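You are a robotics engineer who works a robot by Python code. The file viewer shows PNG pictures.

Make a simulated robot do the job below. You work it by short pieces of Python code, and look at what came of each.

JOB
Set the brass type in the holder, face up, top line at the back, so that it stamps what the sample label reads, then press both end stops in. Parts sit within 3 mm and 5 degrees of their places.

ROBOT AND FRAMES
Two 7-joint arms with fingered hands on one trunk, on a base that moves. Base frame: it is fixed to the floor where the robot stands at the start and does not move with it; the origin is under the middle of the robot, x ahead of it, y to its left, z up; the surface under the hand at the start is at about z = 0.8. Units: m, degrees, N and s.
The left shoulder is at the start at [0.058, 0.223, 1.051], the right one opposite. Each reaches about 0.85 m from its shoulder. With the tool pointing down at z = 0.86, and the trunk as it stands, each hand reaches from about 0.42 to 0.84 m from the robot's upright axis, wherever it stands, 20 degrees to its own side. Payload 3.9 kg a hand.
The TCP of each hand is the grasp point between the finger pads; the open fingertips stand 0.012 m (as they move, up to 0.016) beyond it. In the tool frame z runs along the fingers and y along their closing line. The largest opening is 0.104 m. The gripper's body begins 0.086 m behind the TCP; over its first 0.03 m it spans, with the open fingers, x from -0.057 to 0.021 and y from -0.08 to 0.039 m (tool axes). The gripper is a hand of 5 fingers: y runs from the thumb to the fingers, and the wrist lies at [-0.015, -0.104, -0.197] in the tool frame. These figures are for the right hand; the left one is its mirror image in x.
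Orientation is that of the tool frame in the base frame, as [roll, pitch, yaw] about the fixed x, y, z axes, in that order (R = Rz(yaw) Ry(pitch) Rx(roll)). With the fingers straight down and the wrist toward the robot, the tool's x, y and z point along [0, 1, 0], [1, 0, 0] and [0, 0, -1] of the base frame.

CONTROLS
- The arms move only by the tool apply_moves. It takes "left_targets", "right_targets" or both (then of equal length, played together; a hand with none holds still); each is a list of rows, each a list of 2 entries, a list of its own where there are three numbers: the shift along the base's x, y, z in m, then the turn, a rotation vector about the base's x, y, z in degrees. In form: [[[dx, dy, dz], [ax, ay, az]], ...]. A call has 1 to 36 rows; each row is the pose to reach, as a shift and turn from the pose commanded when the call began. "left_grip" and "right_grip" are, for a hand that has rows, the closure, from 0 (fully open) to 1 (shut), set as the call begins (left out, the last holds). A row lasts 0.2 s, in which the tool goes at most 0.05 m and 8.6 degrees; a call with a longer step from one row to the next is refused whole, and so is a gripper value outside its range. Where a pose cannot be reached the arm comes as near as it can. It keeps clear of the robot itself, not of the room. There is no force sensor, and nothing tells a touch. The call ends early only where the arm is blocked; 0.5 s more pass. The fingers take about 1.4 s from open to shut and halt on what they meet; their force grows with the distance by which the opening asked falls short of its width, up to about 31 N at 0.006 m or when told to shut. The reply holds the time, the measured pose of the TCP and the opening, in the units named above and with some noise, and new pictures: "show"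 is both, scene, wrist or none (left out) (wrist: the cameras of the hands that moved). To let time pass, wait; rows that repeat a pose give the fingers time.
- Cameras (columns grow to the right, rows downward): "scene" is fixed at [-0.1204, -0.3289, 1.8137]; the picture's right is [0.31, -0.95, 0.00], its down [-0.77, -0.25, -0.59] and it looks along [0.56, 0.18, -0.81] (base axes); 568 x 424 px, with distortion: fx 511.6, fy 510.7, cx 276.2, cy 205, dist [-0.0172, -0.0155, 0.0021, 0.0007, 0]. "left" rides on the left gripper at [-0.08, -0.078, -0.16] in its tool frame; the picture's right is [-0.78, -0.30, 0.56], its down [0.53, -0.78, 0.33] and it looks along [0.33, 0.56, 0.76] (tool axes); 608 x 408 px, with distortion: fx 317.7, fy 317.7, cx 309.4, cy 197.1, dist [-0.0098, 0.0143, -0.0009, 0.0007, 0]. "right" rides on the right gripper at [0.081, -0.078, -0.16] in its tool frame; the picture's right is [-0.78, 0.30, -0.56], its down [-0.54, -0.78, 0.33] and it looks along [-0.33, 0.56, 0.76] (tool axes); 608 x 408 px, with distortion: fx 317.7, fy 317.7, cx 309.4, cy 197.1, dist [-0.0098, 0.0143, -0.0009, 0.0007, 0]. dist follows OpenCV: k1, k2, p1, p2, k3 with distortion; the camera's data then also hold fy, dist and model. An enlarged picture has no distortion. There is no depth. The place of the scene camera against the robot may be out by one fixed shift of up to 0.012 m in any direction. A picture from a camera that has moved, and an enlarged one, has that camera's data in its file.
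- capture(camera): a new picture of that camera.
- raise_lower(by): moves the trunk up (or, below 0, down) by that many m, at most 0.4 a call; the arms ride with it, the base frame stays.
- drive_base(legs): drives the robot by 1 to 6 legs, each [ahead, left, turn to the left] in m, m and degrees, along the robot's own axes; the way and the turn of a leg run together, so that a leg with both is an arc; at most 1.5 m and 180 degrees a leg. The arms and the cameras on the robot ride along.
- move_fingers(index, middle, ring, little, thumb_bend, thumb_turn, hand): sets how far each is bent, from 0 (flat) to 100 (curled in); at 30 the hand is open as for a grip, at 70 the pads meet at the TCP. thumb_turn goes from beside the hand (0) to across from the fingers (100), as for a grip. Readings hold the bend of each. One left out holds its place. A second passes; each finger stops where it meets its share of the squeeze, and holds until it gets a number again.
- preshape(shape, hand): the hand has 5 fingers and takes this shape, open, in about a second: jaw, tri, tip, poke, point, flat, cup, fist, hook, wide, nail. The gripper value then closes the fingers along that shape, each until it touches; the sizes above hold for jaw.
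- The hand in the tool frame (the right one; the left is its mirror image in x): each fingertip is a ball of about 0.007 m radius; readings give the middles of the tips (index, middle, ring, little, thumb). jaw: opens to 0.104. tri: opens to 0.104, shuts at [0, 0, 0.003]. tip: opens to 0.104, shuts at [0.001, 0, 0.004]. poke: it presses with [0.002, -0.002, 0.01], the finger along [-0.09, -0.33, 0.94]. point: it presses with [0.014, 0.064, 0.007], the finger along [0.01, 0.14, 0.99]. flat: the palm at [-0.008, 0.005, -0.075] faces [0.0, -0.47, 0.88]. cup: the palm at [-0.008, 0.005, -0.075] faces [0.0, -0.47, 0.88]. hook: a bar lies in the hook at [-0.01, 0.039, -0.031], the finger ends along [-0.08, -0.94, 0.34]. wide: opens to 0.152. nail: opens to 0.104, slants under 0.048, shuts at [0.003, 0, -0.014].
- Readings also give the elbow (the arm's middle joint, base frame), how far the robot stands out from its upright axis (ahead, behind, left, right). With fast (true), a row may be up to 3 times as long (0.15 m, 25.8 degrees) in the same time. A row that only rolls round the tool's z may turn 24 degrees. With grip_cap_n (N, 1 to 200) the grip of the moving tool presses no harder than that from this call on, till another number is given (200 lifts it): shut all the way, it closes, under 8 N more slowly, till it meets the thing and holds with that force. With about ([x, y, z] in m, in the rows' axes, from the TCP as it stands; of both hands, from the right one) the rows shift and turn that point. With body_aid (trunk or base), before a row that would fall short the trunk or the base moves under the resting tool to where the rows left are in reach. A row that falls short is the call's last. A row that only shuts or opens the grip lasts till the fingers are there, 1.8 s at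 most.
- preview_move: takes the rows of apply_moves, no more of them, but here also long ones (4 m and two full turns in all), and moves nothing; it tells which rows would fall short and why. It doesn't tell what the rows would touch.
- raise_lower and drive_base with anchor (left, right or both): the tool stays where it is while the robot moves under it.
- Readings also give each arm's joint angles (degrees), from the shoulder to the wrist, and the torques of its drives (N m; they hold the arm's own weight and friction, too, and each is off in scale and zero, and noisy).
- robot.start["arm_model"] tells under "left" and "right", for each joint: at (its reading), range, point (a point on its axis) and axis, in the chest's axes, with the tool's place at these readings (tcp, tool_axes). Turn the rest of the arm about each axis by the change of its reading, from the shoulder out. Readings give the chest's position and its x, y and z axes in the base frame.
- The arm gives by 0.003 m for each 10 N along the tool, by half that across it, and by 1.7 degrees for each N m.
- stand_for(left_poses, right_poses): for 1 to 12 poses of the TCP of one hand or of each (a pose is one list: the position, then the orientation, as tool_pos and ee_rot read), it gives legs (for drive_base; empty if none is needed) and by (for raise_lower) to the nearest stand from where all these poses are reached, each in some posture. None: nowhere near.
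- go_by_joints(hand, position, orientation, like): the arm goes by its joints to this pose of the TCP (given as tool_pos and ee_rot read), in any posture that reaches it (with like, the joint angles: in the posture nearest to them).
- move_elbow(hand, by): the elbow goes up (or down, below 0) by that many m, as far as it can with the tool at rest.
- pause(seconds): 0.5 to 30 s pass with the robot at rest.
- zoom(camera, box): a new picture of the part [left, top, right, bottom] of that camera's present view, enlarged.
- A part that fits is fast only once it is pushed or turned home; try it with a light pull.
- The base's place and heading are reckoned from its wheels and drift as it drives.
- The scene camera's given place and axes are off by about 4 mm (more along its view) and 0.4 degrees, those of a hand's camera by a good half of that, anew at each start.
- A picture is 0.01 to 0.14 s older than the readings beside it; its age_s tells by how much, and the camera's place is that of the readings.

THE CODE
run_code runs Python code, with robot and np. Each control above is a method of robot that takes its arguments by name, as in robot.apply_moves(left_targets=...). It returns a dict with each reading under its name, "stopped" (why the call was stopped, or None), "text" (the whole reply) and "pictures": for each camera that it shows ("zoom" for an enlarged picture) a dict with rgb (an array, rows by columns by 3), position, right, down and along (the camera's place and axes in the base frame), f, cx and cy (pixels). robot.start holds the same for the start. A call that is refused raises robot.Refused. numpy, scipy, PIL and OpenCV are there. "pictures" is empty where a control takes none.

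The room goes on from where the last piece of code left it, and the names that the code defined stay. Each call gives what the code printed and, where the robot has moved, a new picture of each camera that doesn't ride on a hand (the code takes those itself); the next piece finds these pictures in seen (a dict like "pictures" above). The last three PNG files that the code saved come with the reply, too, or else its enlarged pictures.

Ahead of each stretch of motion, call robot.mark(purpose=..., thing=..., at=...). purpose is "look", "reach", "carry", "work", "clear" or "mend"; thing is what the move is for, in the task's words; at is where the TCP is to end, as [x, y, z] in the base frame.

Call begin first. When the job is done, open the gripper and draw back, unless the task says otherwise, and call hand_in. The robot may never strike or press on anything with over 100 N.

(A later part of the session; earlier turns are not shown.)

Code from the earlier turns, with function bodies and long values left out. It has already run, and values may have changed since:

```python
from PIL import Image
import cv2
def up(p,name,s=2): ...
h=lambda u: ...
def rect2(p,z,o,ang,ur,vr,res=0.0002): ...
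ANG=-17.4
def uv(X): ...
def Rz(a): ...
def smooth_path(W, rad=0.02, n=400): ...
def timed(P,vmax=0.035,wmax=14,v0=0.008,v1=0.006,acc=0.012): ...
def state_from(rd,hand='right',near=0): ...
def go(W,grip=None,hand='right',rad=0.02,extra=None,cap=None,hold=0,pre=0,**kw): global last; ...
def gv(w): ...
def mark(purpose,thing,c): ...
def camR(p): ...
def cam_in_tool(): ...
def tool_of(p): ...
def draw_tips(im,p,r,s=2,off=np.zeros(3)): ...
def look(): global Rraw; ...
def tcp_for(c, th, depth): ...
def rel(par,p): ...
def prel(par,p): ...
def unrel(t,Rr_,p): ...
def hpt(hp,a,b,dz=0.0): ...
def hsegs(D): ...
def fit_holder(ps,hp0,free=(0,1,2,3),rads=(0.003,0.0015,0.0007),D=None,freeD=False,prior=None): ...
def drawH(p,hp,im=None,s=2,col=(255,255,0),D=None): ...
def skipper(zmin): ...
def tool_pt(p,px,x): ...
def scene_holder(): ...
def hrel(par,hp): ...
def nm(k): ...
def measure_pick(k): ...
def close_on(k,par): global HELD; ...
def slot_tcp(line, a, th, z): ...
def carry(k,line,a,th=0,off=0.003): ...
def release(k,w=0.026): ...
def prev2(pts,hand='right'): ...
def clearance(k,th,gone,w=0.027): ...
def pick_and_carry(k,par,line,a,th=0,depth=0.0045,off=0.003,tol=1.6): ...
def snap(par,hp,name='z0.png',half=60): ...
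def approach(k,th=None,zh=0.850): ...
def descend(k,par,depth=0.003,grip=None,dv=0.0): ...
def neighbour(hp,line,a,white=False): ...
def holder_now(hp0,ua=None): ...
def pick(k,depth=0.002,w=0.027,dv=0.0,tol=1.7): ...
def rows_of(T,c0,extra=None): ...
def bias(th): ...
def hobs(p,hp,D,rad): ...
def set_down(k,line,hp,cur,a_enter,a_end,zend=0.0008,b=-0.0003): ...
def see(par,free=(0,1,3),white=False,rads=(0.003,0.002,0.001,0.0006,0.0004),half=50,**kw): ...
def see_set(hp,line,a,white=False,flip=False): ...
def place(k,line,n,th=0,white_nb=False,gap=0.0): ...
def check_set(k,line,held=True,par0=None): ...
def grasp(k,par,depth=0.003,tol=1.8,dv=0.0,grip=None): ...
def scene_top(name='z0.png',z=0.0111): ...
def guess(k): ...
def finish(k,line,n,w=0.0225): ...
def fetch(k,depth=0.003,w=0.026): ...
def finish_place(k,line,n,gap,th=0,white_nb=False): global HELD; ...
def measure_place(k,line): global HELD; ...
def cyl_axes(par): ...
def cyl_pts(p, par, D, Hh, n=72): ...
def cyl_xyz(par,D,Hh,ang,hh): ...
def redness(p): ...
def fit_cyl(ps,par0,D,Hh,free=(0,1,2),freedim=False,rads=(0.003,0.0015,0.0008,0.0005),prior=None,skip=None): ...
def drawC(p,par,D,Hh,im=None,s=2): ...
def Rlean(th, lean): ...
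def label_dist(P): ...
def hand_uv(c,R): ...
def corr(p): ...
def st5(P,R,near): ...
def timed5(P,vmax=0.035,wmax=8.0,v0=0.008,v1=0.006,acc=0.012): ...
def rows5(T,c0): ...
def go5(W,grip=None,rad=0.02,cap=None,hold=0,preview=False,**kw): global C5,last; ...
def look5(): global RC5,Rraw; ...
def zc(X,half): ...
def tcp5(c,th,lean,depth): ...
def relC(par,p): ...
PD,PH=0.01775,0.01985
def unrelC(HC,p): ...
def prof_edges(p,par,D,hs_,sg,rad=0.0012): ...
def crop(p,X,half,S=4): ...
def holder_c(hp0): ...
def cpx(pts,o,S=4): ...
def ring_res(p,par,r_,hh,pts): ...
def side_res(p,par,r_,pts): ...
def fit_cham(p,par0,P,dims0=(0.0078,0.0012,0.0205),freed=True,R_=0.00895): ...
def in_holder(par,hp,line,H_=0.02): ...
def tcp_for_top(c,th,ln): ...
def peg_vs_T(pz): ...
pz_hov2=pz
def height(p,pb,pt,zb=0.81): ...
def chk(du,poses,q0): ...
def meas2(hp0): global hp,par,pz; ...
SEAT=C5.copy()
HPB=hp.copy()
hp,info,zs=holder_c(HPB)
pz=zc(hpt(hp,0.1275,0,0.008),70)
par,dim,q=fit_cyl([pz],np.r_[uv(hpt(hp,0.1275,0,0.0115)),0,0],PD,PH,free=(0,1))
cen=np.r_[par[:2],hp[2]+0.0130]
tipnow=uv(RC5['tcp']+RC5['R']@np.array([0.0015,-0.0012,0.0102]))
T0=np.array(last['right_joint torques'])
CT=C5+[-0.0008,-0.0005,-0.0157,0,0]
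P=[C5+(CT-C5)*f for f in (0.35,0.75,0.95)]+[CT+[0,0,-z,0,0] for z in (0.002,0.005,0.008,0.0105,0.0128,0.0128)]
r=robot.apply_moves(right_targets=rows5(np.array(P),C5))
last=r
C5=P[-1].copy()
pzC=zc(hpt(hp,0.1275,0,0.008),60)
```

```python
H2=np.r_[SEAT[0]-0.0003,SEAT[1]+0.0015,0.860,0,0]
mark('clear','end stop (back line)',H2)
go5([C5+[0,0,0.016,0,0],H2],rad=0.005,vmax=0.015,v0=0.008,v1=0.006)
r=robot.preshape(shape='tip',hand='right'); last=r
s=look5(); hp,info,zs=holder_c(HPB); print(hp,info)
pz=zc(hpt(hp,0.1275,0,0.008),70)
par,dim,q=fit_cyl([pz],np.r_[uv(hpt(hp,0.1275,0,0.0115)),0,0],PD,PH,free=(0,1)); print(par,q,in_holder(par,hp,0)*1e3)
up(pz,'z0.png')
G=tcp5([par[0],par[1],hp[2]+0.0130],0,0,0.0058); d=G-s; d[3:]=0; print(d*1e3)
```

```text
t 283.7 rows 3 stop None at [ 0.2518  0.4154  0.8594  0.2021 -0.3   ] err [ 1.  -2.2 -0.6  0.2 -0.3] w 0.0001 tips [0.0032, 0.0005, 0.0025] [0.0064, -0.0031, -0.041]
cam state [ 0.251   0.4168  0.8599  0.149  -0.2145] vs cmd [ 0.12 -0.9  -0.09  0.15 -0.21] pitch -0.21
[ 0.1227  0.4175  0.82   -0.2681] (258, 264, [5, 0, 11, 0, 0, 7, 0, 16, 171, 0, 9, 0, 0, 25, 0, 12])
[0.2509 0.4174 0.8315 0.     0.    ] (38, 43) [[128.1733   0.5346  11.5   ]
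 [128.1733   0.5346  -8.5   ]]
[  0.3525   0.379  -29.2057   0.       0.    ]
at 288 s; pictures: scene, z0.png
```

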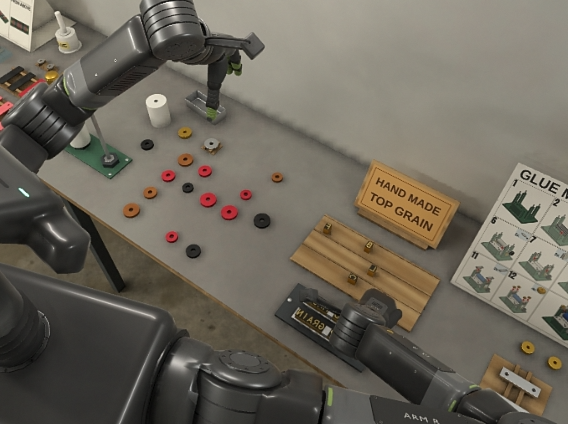

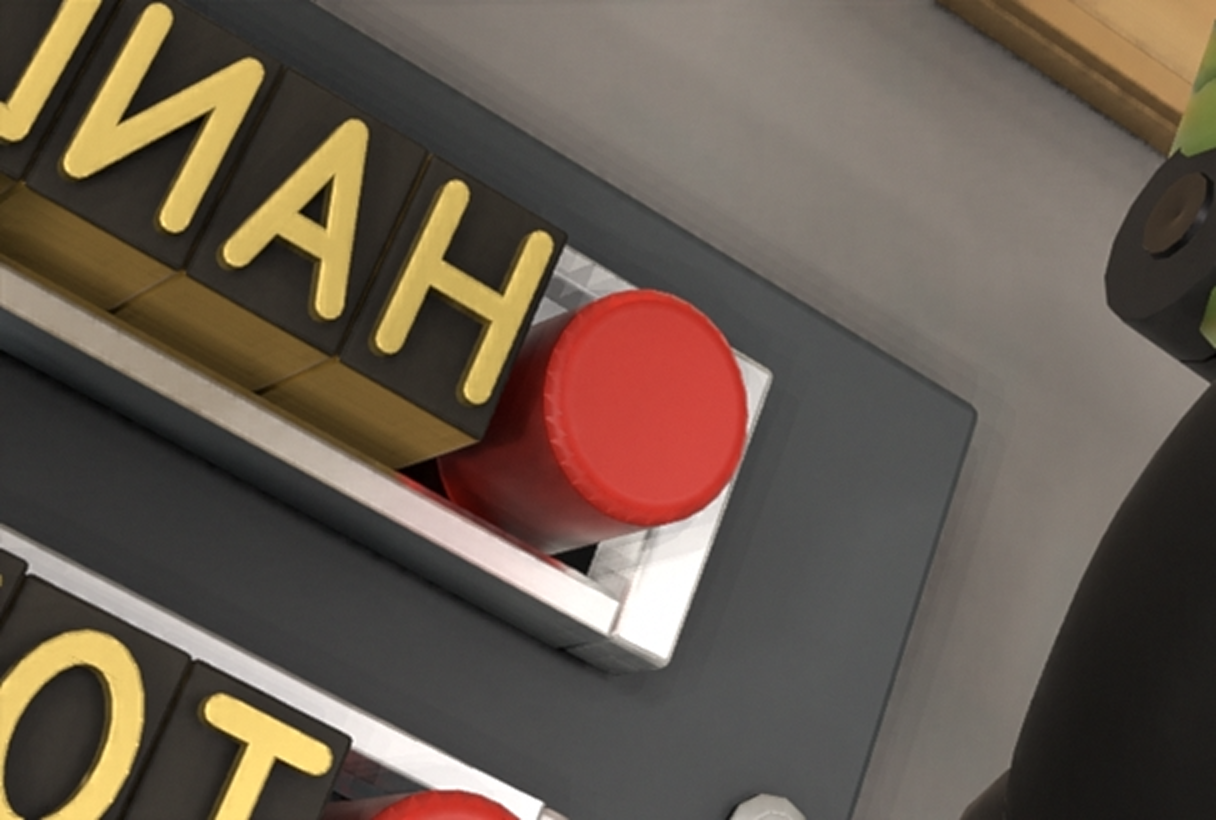

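```python
G=C5+d+[-0.0004,0,0.0003,0,0]
mark('reach','end stop (back line)',G)
P=[C5+(G-C5)*f for f in (0.07,0.15,0.25,0.38,0.58,0.8,0.94,1.0)]
r=robot.apply_moves(right_targets=rows5(np.array(P),C5),right_grip=float(gv(0.0245))); last=r; C5=G.copy(); print(r['stopped'],r['right_width'])
s=look5()
mark('work','end stop (back line)',G+[0,0,0.004,0,0])
go5([C5+[0,0,0.0002,0,0]],grip=1.0,cap=3)
s=look5(); pzA=zc(hpt(hp,0.1275,0,0.008),60); up(pzA,'z0.png')
go5([C5+[0,0,0.004,0,0]],vmax=0.002,v0=0.003,v1=0.003)
s=look5(); pzB=zc(hpt(hp,0.1275,0,0.008),60); up(pzB,'z1.png')
```

```text
None 0.0206
cam state [ 0.2512  0.4171  0.8319  0.197  -0.1866] vs cmd [ 0.4  -0.95  0.8   0.2  -0.19] pitch -0.11
t 292.0 rows 1 stop None at [ 0.2515  0.416   0.8291  0.001  -0.2   ] err [ 0.7 -2.  -2.2  0.  -0.2] w 0.0101 tips [0.0006, 0.0144, 0.0054] [-0.0002, -0.0148, 0.0034]
cam state [ 0.2515  0.4172  0.8316  0.1759 -0.1445] vs cmd [ 0.71 -0.81  0.27  0.18 -0.14] pitch -0.1
t 293.1 rows 3 stop None at [ 0.251   0.417   0.8342  0.101  -0.2   ] err [ 0.2 -1.  -1.1  0.1 -0.2] w 0.0112 tips [0.0008, 0.0128, 0.0056] [-0.0002, -0.0148, 0.0034]
cam state [ 0.251   0.4167  0.8349  0.1854 -0.3067] vs cmd [ 0.2  -1.36 -0.42  0.19 -0.31] pitch -0.22
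at 293 s; pictures: scene, z0.png, z1.png
```

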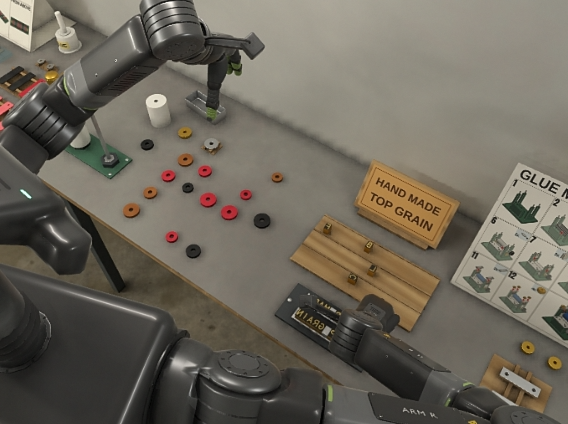

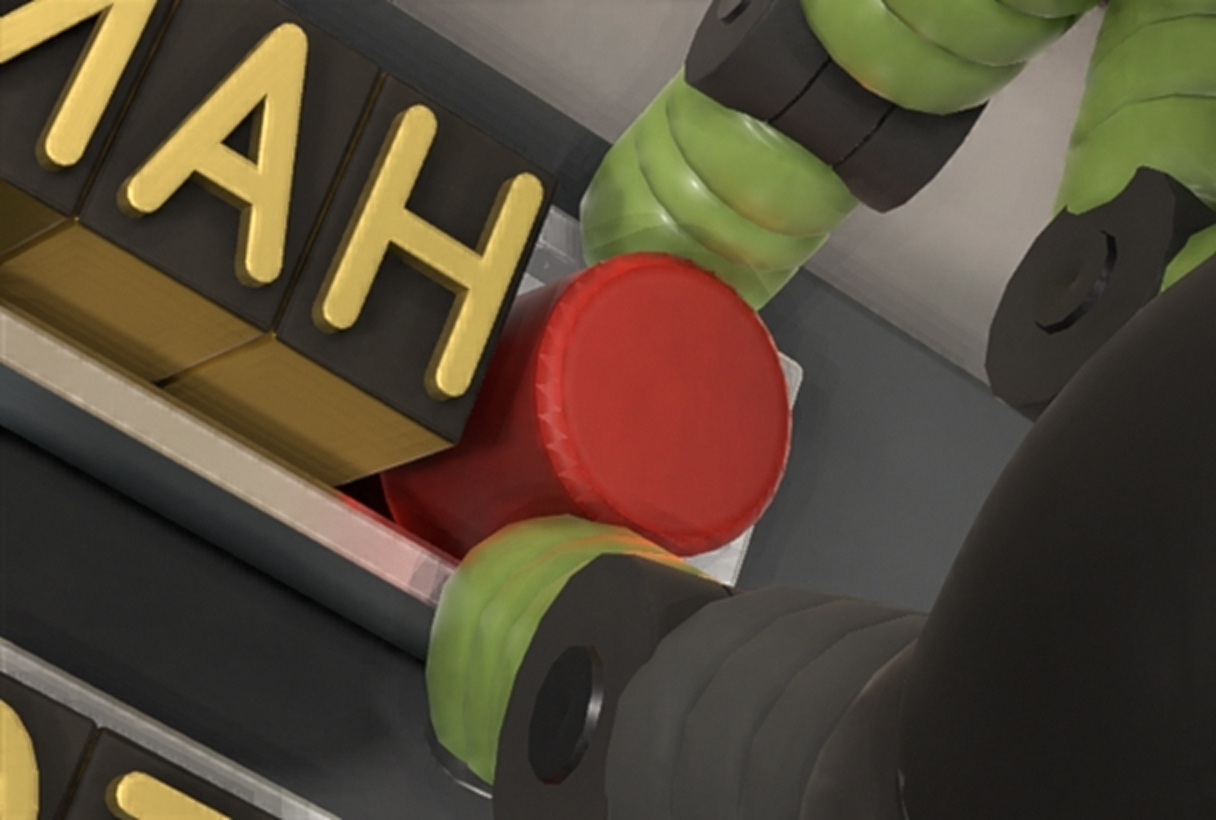

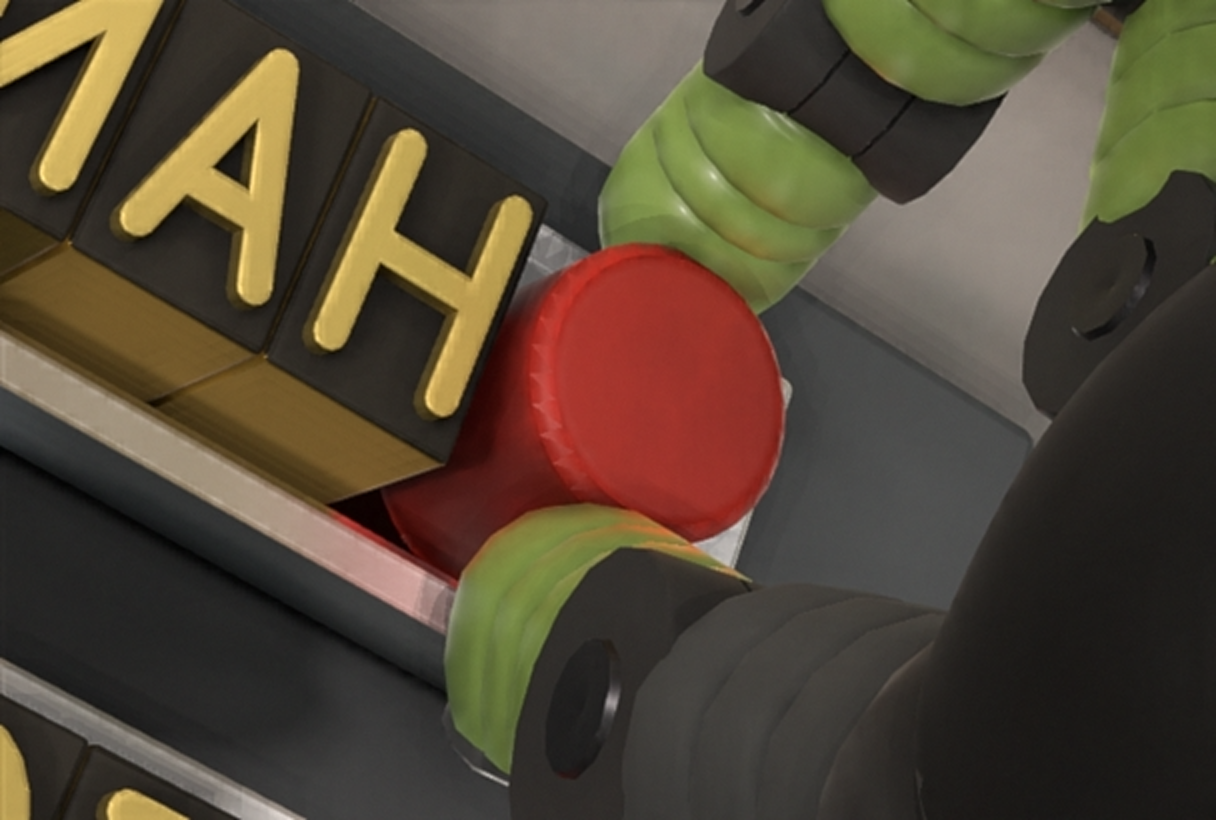

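```python
hpA,_,infoA=fit_holder([pzA],hp,prior=[0.3,0.3,1,1]); hpB_,_,infoB=fit_holder([pzB],hp,prior=[0.3,0.3,1,1]); print(hpA,infoA,hpB_,infoB)
s=look5(); hpN,info,zs=holder_c(HPB); print(hpN,info)
pzN=zc(hpt(hpN,0.1275,0,0.008),50); up(pzN,'z0.png')
for nm,p_,h_ in (('A',pzA,hpA),('B',pzB,hpB_),('N',pzN,hpN)):
    par,dim,q=fit_cyl([p_],np.r_[uv(hpt(h_,0.128,0,0.0115)),0,0],PD,PH,free=(0,1),rads=(0.003,0.0015,0.0008)); print(nm,q,in_holder(par,h_,0)[0]*1e3)
pz1=zc(hpt(hpN,0.1275,-0.04,0.008),50); up(pz1,'z1.png')
par,dim,q=fit_cyl([pz1],np.r_[uv(hpt(hpN,0.128,-0.04,0.0115)),0,0],PD,PH,free=(0,1),rads=(0.003,0.0015,0.0008)); print('peg1',q,in_holder(par,hpN,1)[0]*1e3)
# red disc centre in the earlier picture
def disc(p,h_,b):
    for zf in (-0.0075,-0.0085,-0.0095):
        im=rect2(p,h_[2]+zf,(0,0),ANG,(h_[0]+0.112,h_[0]+0.142),(h_[1]+b-0.015,h_[1]+b+0.015),0.00005); yield im
ims=list(disc(pz_hov2,np.array([0.1192,0.412,0.8192,0.0161]),0))
im=np.hstack(ims).copy()
for k in range(3):
    for a in (0.117,0.127,0.137): c=int((a-0.112)/0.00005)+k*ims[0].shape[1]; cv2.line(im,(c,0),(c,im.shape[0]),(0,255,255),1)
cv2.line(im,(0,300),(im.shape[1],300),(0,255,255),1)
Image.fromarray(im).save('z2.png')
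```

```text
[ 0.1234  0.4181  0.8201 -0.213 ] (29, 30, [2, 0, 0, 0, 0, 0, 0, 5, 15, 0, 0, 0, 0, 0, 0, 0]) [ 0.1231  0.4167  0.82   -0.3256] (27, 28, [3, 0, 0, 0, 0, 0, 0, 5, 12, 0, 0, 0, 0, 0, 0, 0])
cam state [ 0.251   0.4167  0.8349  0.1854 -0.3067] vs cmd [ 0.2  -1.36 -0.42  0.19 -0.31] pitch -0.22
[ 0.1227  0.4162  0.8203 -0.1754] (211, 214, [0, 0, 9, 0, 0, 2, 0, 4, 155, 0, 9, 0, 0, 16, 0, 11])
A (37, 40) [128.0509   0.5129  11.5   ]
B (35, 41) [127.9166   2.2276  11.5   ]
N (34, 41) [128.1068   2.1267  11.5   ]
peg1 (43, 57) [128.3039   0.2803  11.5   ]
at 293 s; pictures: z0.png, z1.png, z2.png
```

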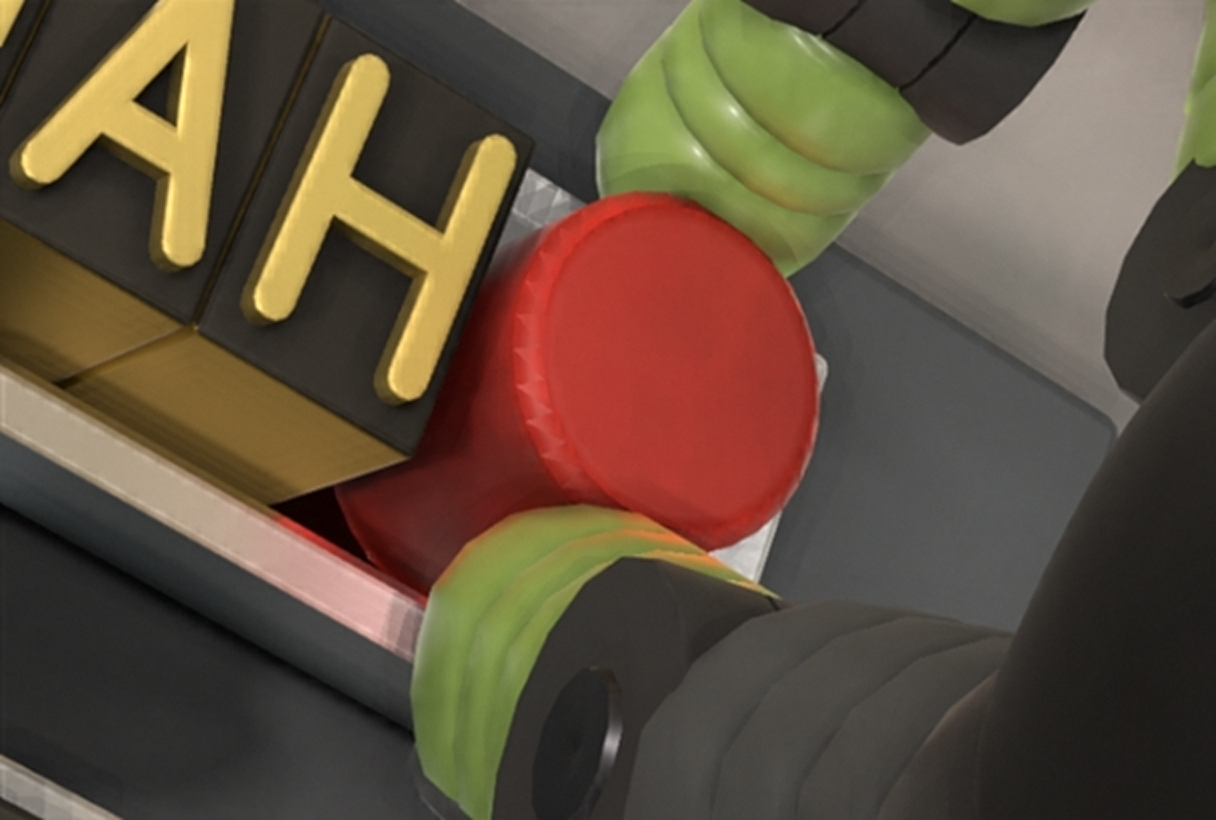

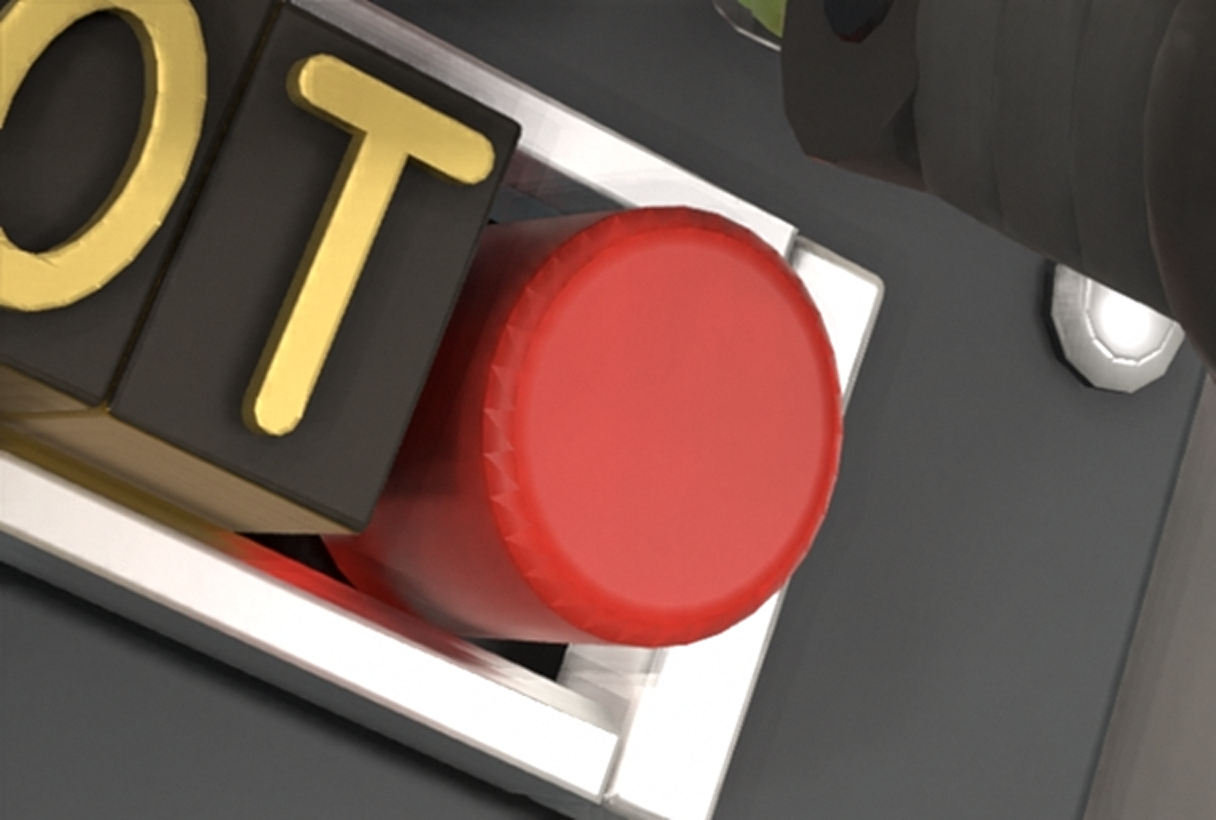

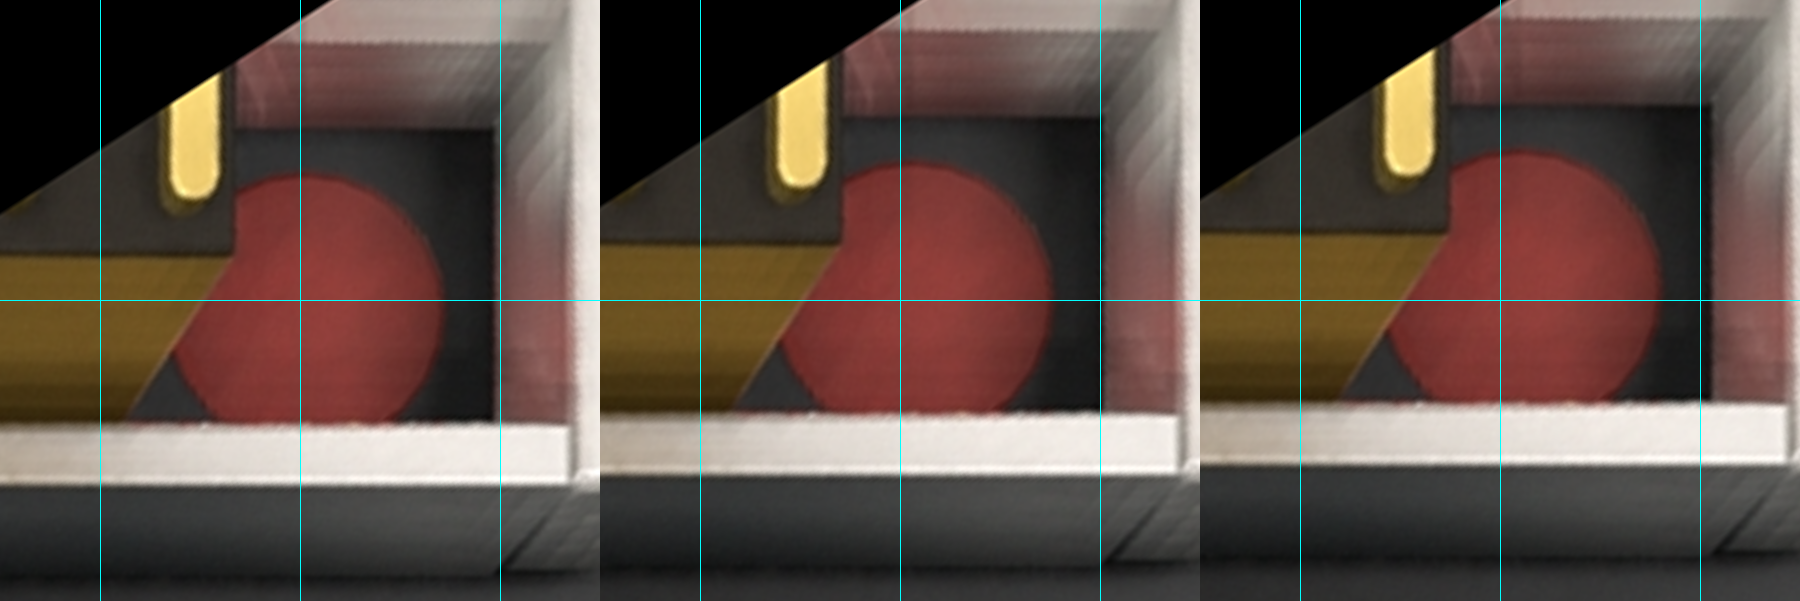

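```python
pzA2,pzB2,pzC2=pzA,pzB,pzC
mark('mend','end stop (back line)',C5+[0,0,0.025,0,0])
r=go5([C5+[0,0,0.0003,0,0]],grip=gv(0.0245),cap=200,hold=1)
def pegs(show=True):
    global hp
    s=look5(); hp,info,zs=holder_c(HPB); print(hp,info[:2],'tcp in holder',((Rz(-hp[3])@(s[:3]-hp[:3]))*1e3).round(2))
    out=[]
    for line in (0,1):
        p_=zc(hpt(hp,0.1275,-0.04*line,0.008),50)
        par,dim,q=fit_cyl([p_],np.r_[uv(hpt(hp,0.1277,-0.04*line,0.0124)),0,0],PD,PH,free=(0,1),rads=(0.003,0.0015,0.0008)); print('line',line,q,(in_holder(par,hp,line)[0]*1e3).round(2))
        if show: up(p_,f'z{line}.png')
        out.append(p_)
    return s,out
s,(pa,pb)=pegs()
```

```text
t 294.7 rows 2 stop None at [ 0.2525  0.4158  0.8354  0.1014 -0.2   ] err [ 1.7 -2.2 -0.2  0.1 -0.2] w 0.0245 tips [-0.0002, 0.0198, 0.0036] [0.0002, -0.0196, 0.0025]
cam state [ 0.2525  0.4171  0.8344  0.153  -0.2332] vs cmd [ 1.66 -0.95 -1.24  0.15 -0.23] pitch -0.23
[ 0.1232  0.4173  0.8188 -0.1489] (220, 223) tcp in holder [129.29   0.13  15.51]
line 0 (36, 44) [127.75  -0.15  12.4 ]
line 1 (41, 56) [127.7    0.03  12.4 ]
at 295 s; pictures: scene, z0.png, z1.png
```

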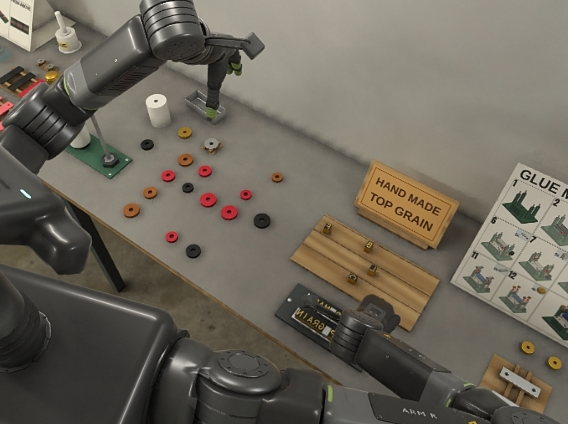

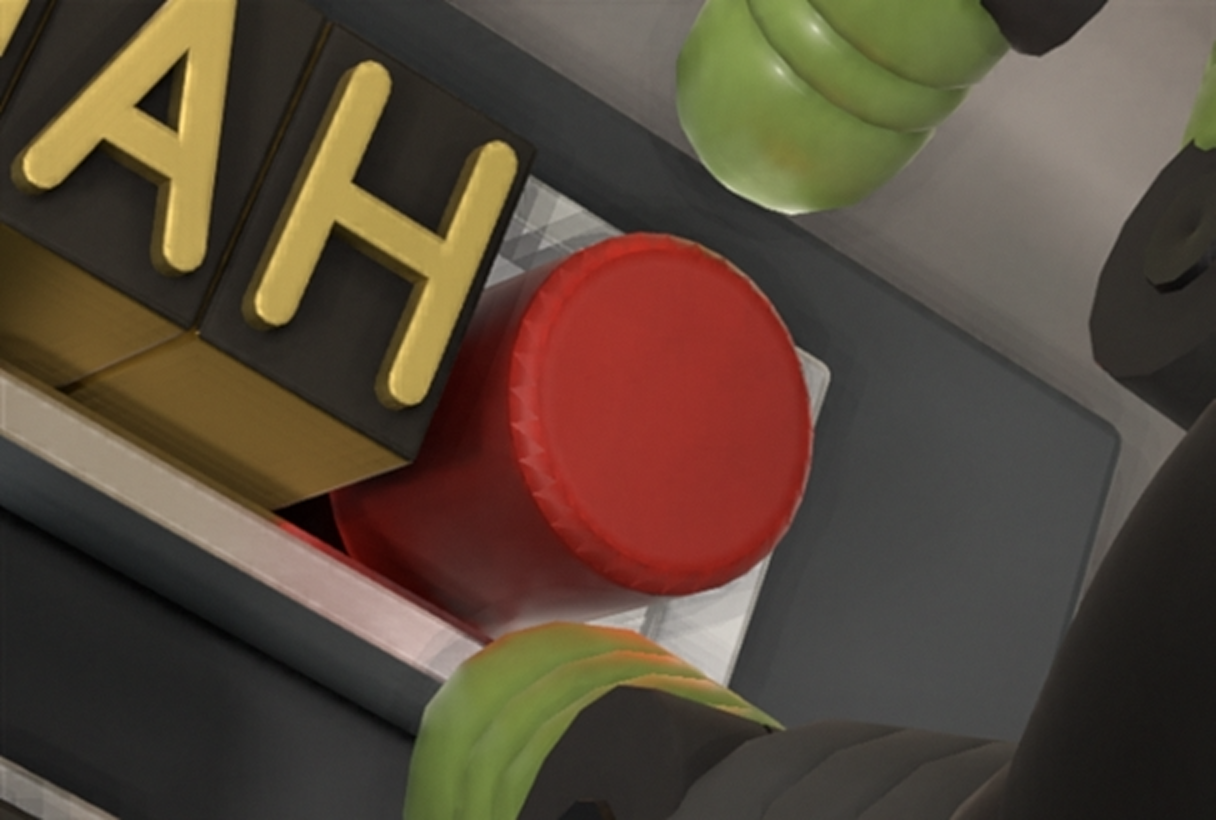

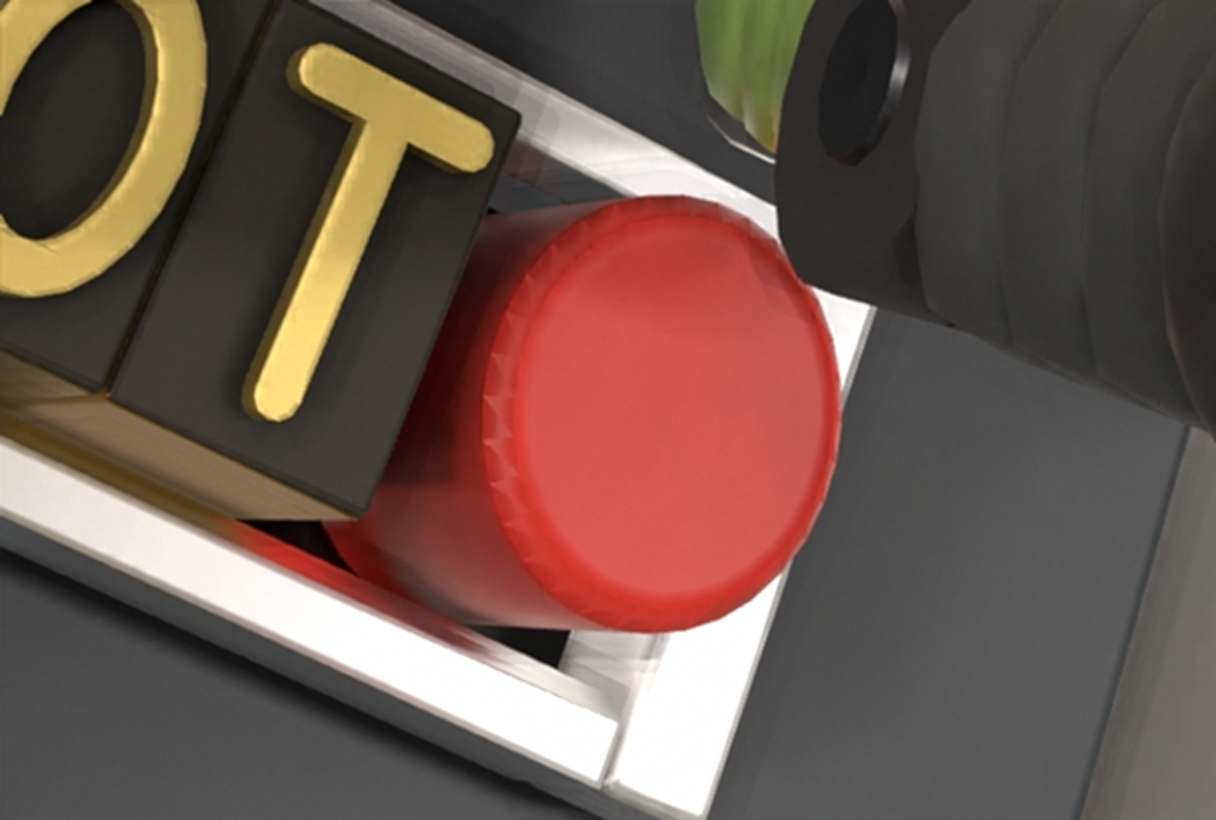

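```python
tin=Rz(-hp[3])@(s[:3]-hp[:3])
want=np.array([0.1277+0.0015,0.0+0.0005,0.0130+0.0102])
CT=C5+np.r_[want-tin,0,0]; print((CT-C5)*1e3)
mark('mend','end stop (back line)',CT)
r=go5([CT+[0,0,0.016,0,0]],vmax=0.012,v0=0.006,v1=0.006)
r=robot.preshape(shape='poke',hand='right'); last=r
s,(pa,pb)=pegs(False)
tin=Rz(-hp[3])@(s[:3]-hp[:3]); CT=C5+np.r_[want-tin,0,0]; print((CT-C5)*1e3)
T0=np.array(last['right_joint torques'])
P=[C5+(CT-C5)*f for f in (0.35,0.75,0.95)]+[CT+np.array([-0.06,-0.12,-1,0,0])*z for z in (0.002,0.0055,0.009,0.0125,0.015,0.016,0.016)]
r=robot.apply_moves(right_targets=rows5(np.array(P),C5)); last=r; C5=P[-1].copy()
print(r['stopped'],r['right_fingertips'][0],r['right_bend'],np.array(r['right_joint torques'])-T0)
s,(pc,pd)=pegs()
```

```text
[-0.0932  0.3683  7.6869  0.      0.    ]
t 295.6 rows 3 stop None at [ 0.2528  0.4165  0.8576  0.101  -0.2   ] err [ 2.1 -1.9 -1.7  0.1 -0.2] w 0.0244 tips [-0.0002, 0.0198, 0.0036] [0.0002, -0.0196, 0.0025]
cam state [ 0.2517  0.4187  0.8582  0.0844 -0.1949] vs cmd [ 0.97  0.26 -1.07  0.08 -0.19] pitch -0.16
[ 0.1224  0.4188  0.8193 -0.3392] (245, 256) tcp in holder [129.3    0.61  38.95]
line 0 (29, 40) [127.94   0.29  12.4 ]
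line 1 (45, 56) [127.86   0.26  12.4 ]
[ -0.0996  -0.1118 -15.7504   0.       0.    ]
None [0.0032, -0.0027, 0.0016] [72.0, 93.0, 95.0, 96.0, 100.0, 100.0] [-9.7  -6.65 -9.91 -0.72  3.23  1.86 -0.19]
cam state [ 0.2519  0.4212  0.842   0.0899 -0.3013] vs cmd [ 2.31  4.79 14.49  0.09 -0.3 ] pitch 1.04
[ 0.1227  0.4171  0.82   -0.2226] (203, 222) tcp in holder [129.27   4.58  21.98]
line 0 (22, 30) [128.78   1.22  12.4 ]
line 1 (42, 58) [127.86   0.24  12.4 ]
at 300 s; pictures: scene, z0.png, z1.png
```

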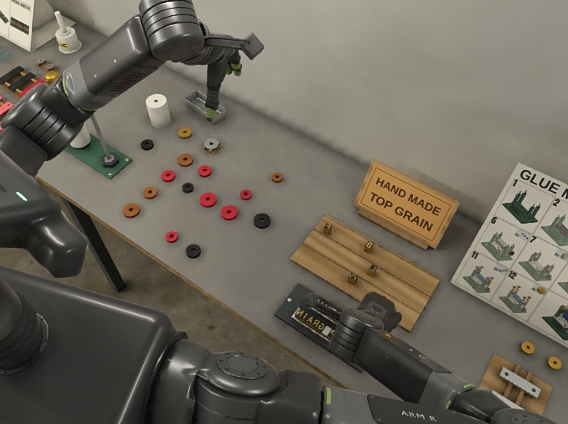

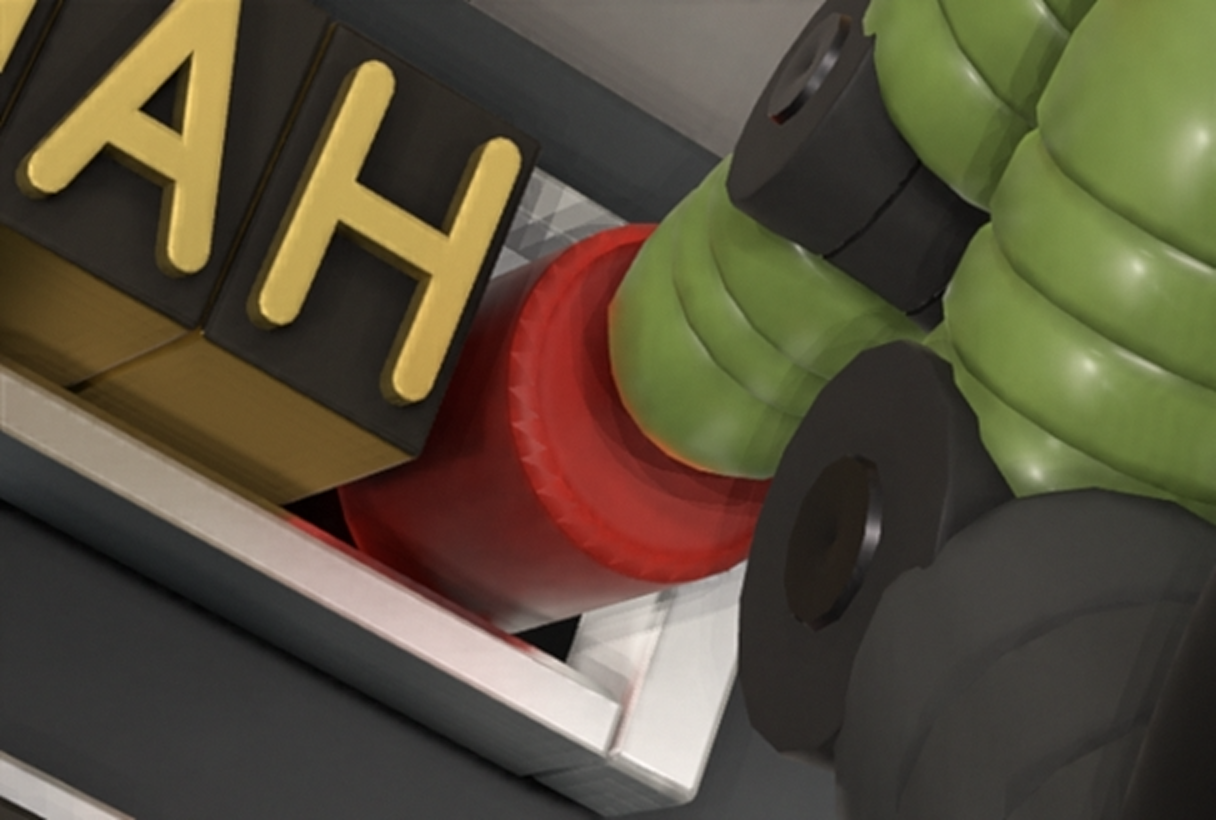

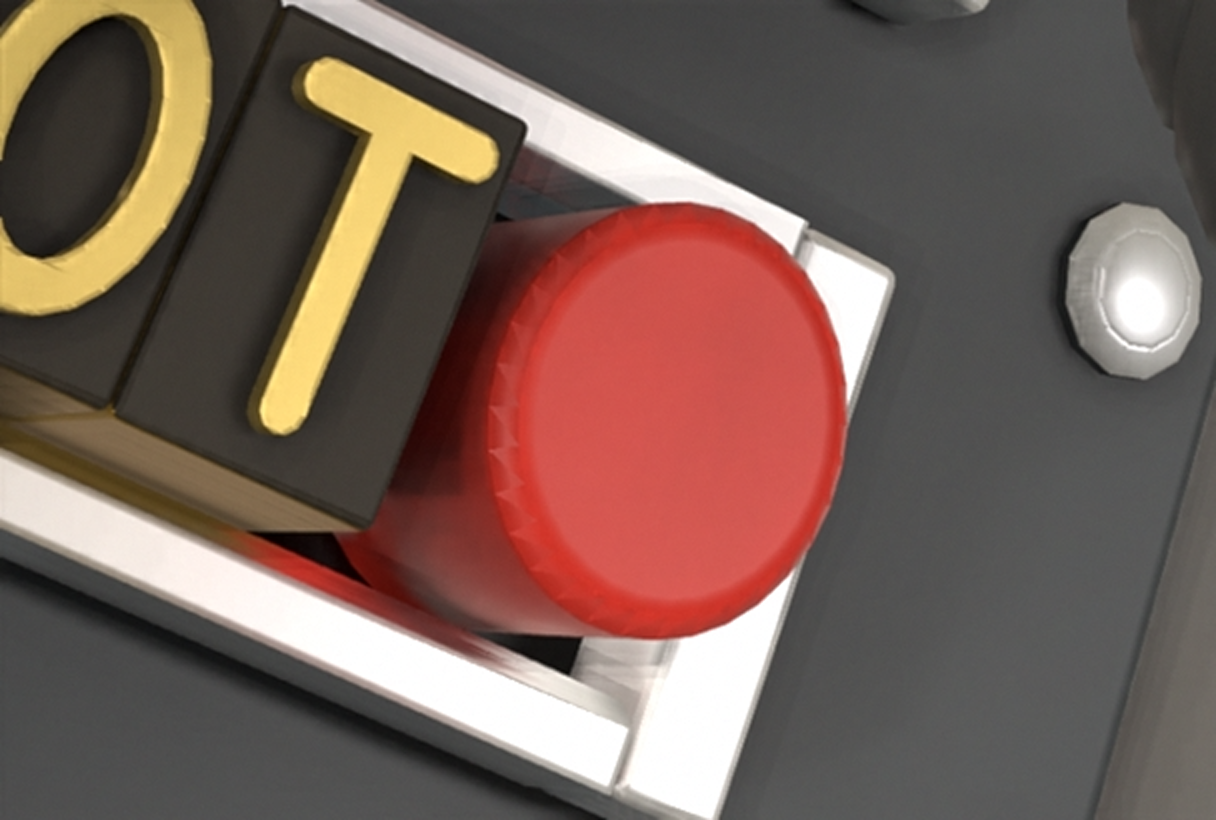

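```python
mark('work','end stop (back line)',CT)
P=[CT+np.array([-0.06,-0.12,-1,0,0])*z for z in (0.010,0.0042)]+[CT+[-0.0015,-0.0005,-0.0042,0,0],CT+[-0.0028,-0.0005,-0.0042,0,0]]
r=robot.apply_moves(right_targets=rows5(np.array(P),C5)); last=r; C5=P[-1].copy()
print(r['stopped'],r['right_fingertips'][0],r['right_bend'],np.array(r['right_joint torques'])-T0)
s,(pe,pf_)=pegs(False); up(pe,'z0.png')
```

```text
None [0.0009, 0.0047, 0.0044] [68.0, 93.0, 95.0, 96.0, 100.0, 100.0] [-1.96 -1.04 -1.92 -0.72  0.25  0.33  0.06]
cam state [ 0.2493  0.4182  0.8429  0.1785 -0.1836] vs cmd [ 1.54  0.37  3.58  0.18 -0.18] pitch 0.05
[ 0.1242  0.4174  0.8209 -0.2831] (209, 223) tcp in holder [125.16   1.41  22.03]
line 0 (10, 16) [129.5    1.33  12.4 ]
line 1 (42, 58) [127.79   0.22  12.4 ]
at 301 s; pictures: scene, z0.png
```

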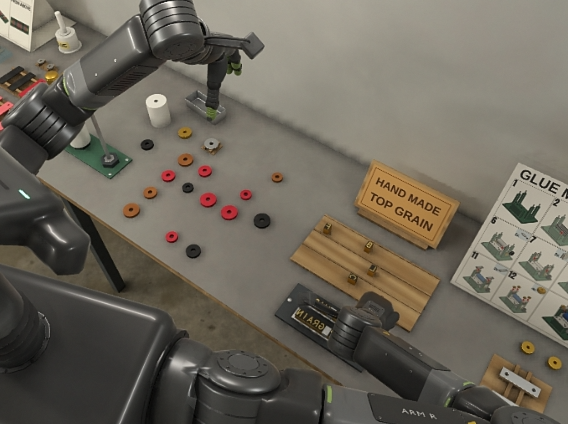

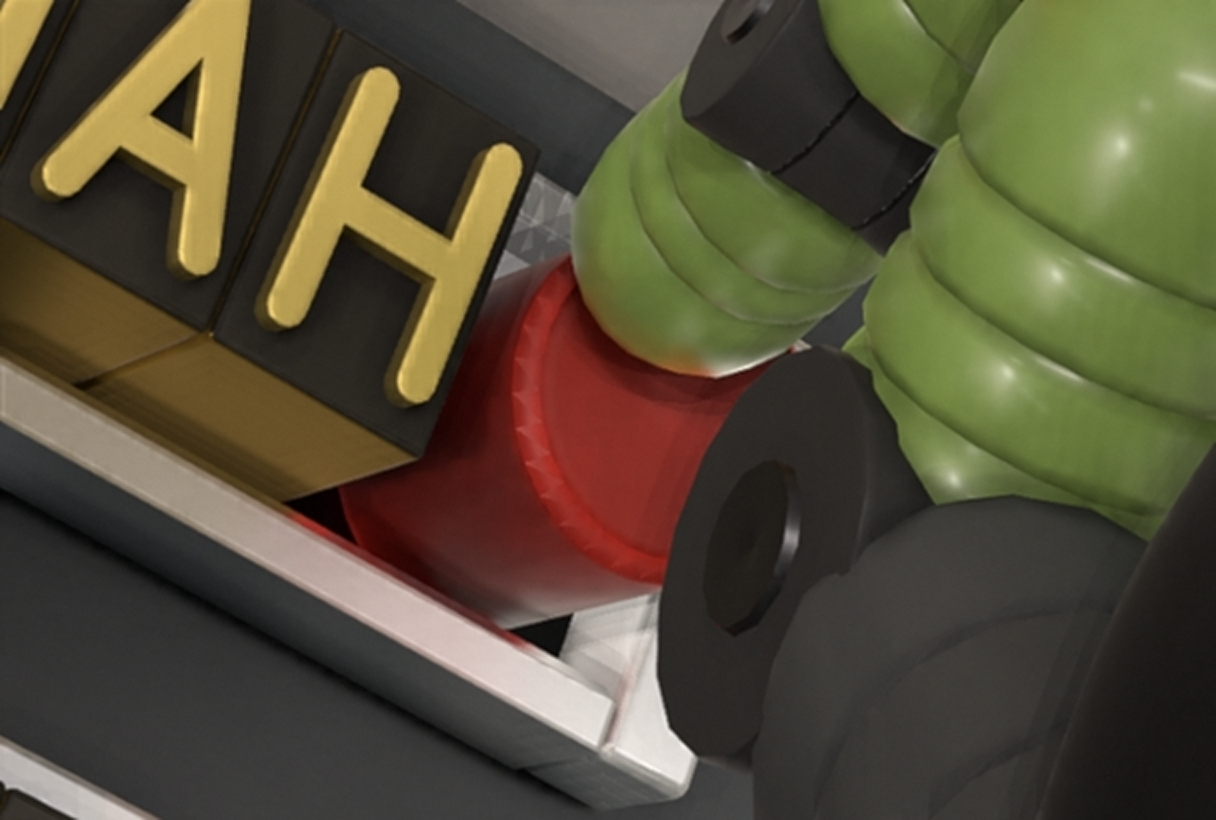

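```python
CT2=CT.copy(); CT1=CT+[-0.0004,-0.0408,0,0,0]
mark('work','end stop (front line)',CT1)
Tp=timed5(smooth_path([C5,C5+[0,0,0.016,0,0],CT1+[0,0,0.012,0,0],CT1+[0,0,0.001,0,0]],0.01),vmax=0.014,v0=0.008,v1=0.004)
P=list(Tp)+[CT1+np.array([-0.06,-0.12,-1,0,0])*z for z in (0.002,0.0055,0.009,0.012,0.014,0.014)]
r=robot.apply_moves(right_targets=rows5(np.array(P),C5)); last=r; C5=P[-1].copy()
print(len(P),r['stopped'],r['right_fingertips'][0],r['right_bend'],np.array(r['right_joint torques'])-T0)
s,(pg,ph)=pegs()
```

```text
11 None [0.0034, -0.0031, 0.0028] [72.0, 93.0, 95.0, 96.0, 100.0, 100.0] [-9.22 -4.89 -8.93 -0.88  2.92  1.51 -0.16]
cam state [ 0.2504  0.3798  0.8422  0.1562 -0.3523] vs cmd [ 1.04  3.95 12.65  0.16 -0.35] pitch 0.85
[ 0.1225  0.4168  0.8201 -0.2424] (110, 112) tcp in holder [128.04 -36.52  22.13]
line 0 (26, 31) [127.83   0.    12.4 ]
line 1 (21, 30) [127.83   0.23  12.4 ]
at 304 s; pictures: scene, z0.png, z1.png
```

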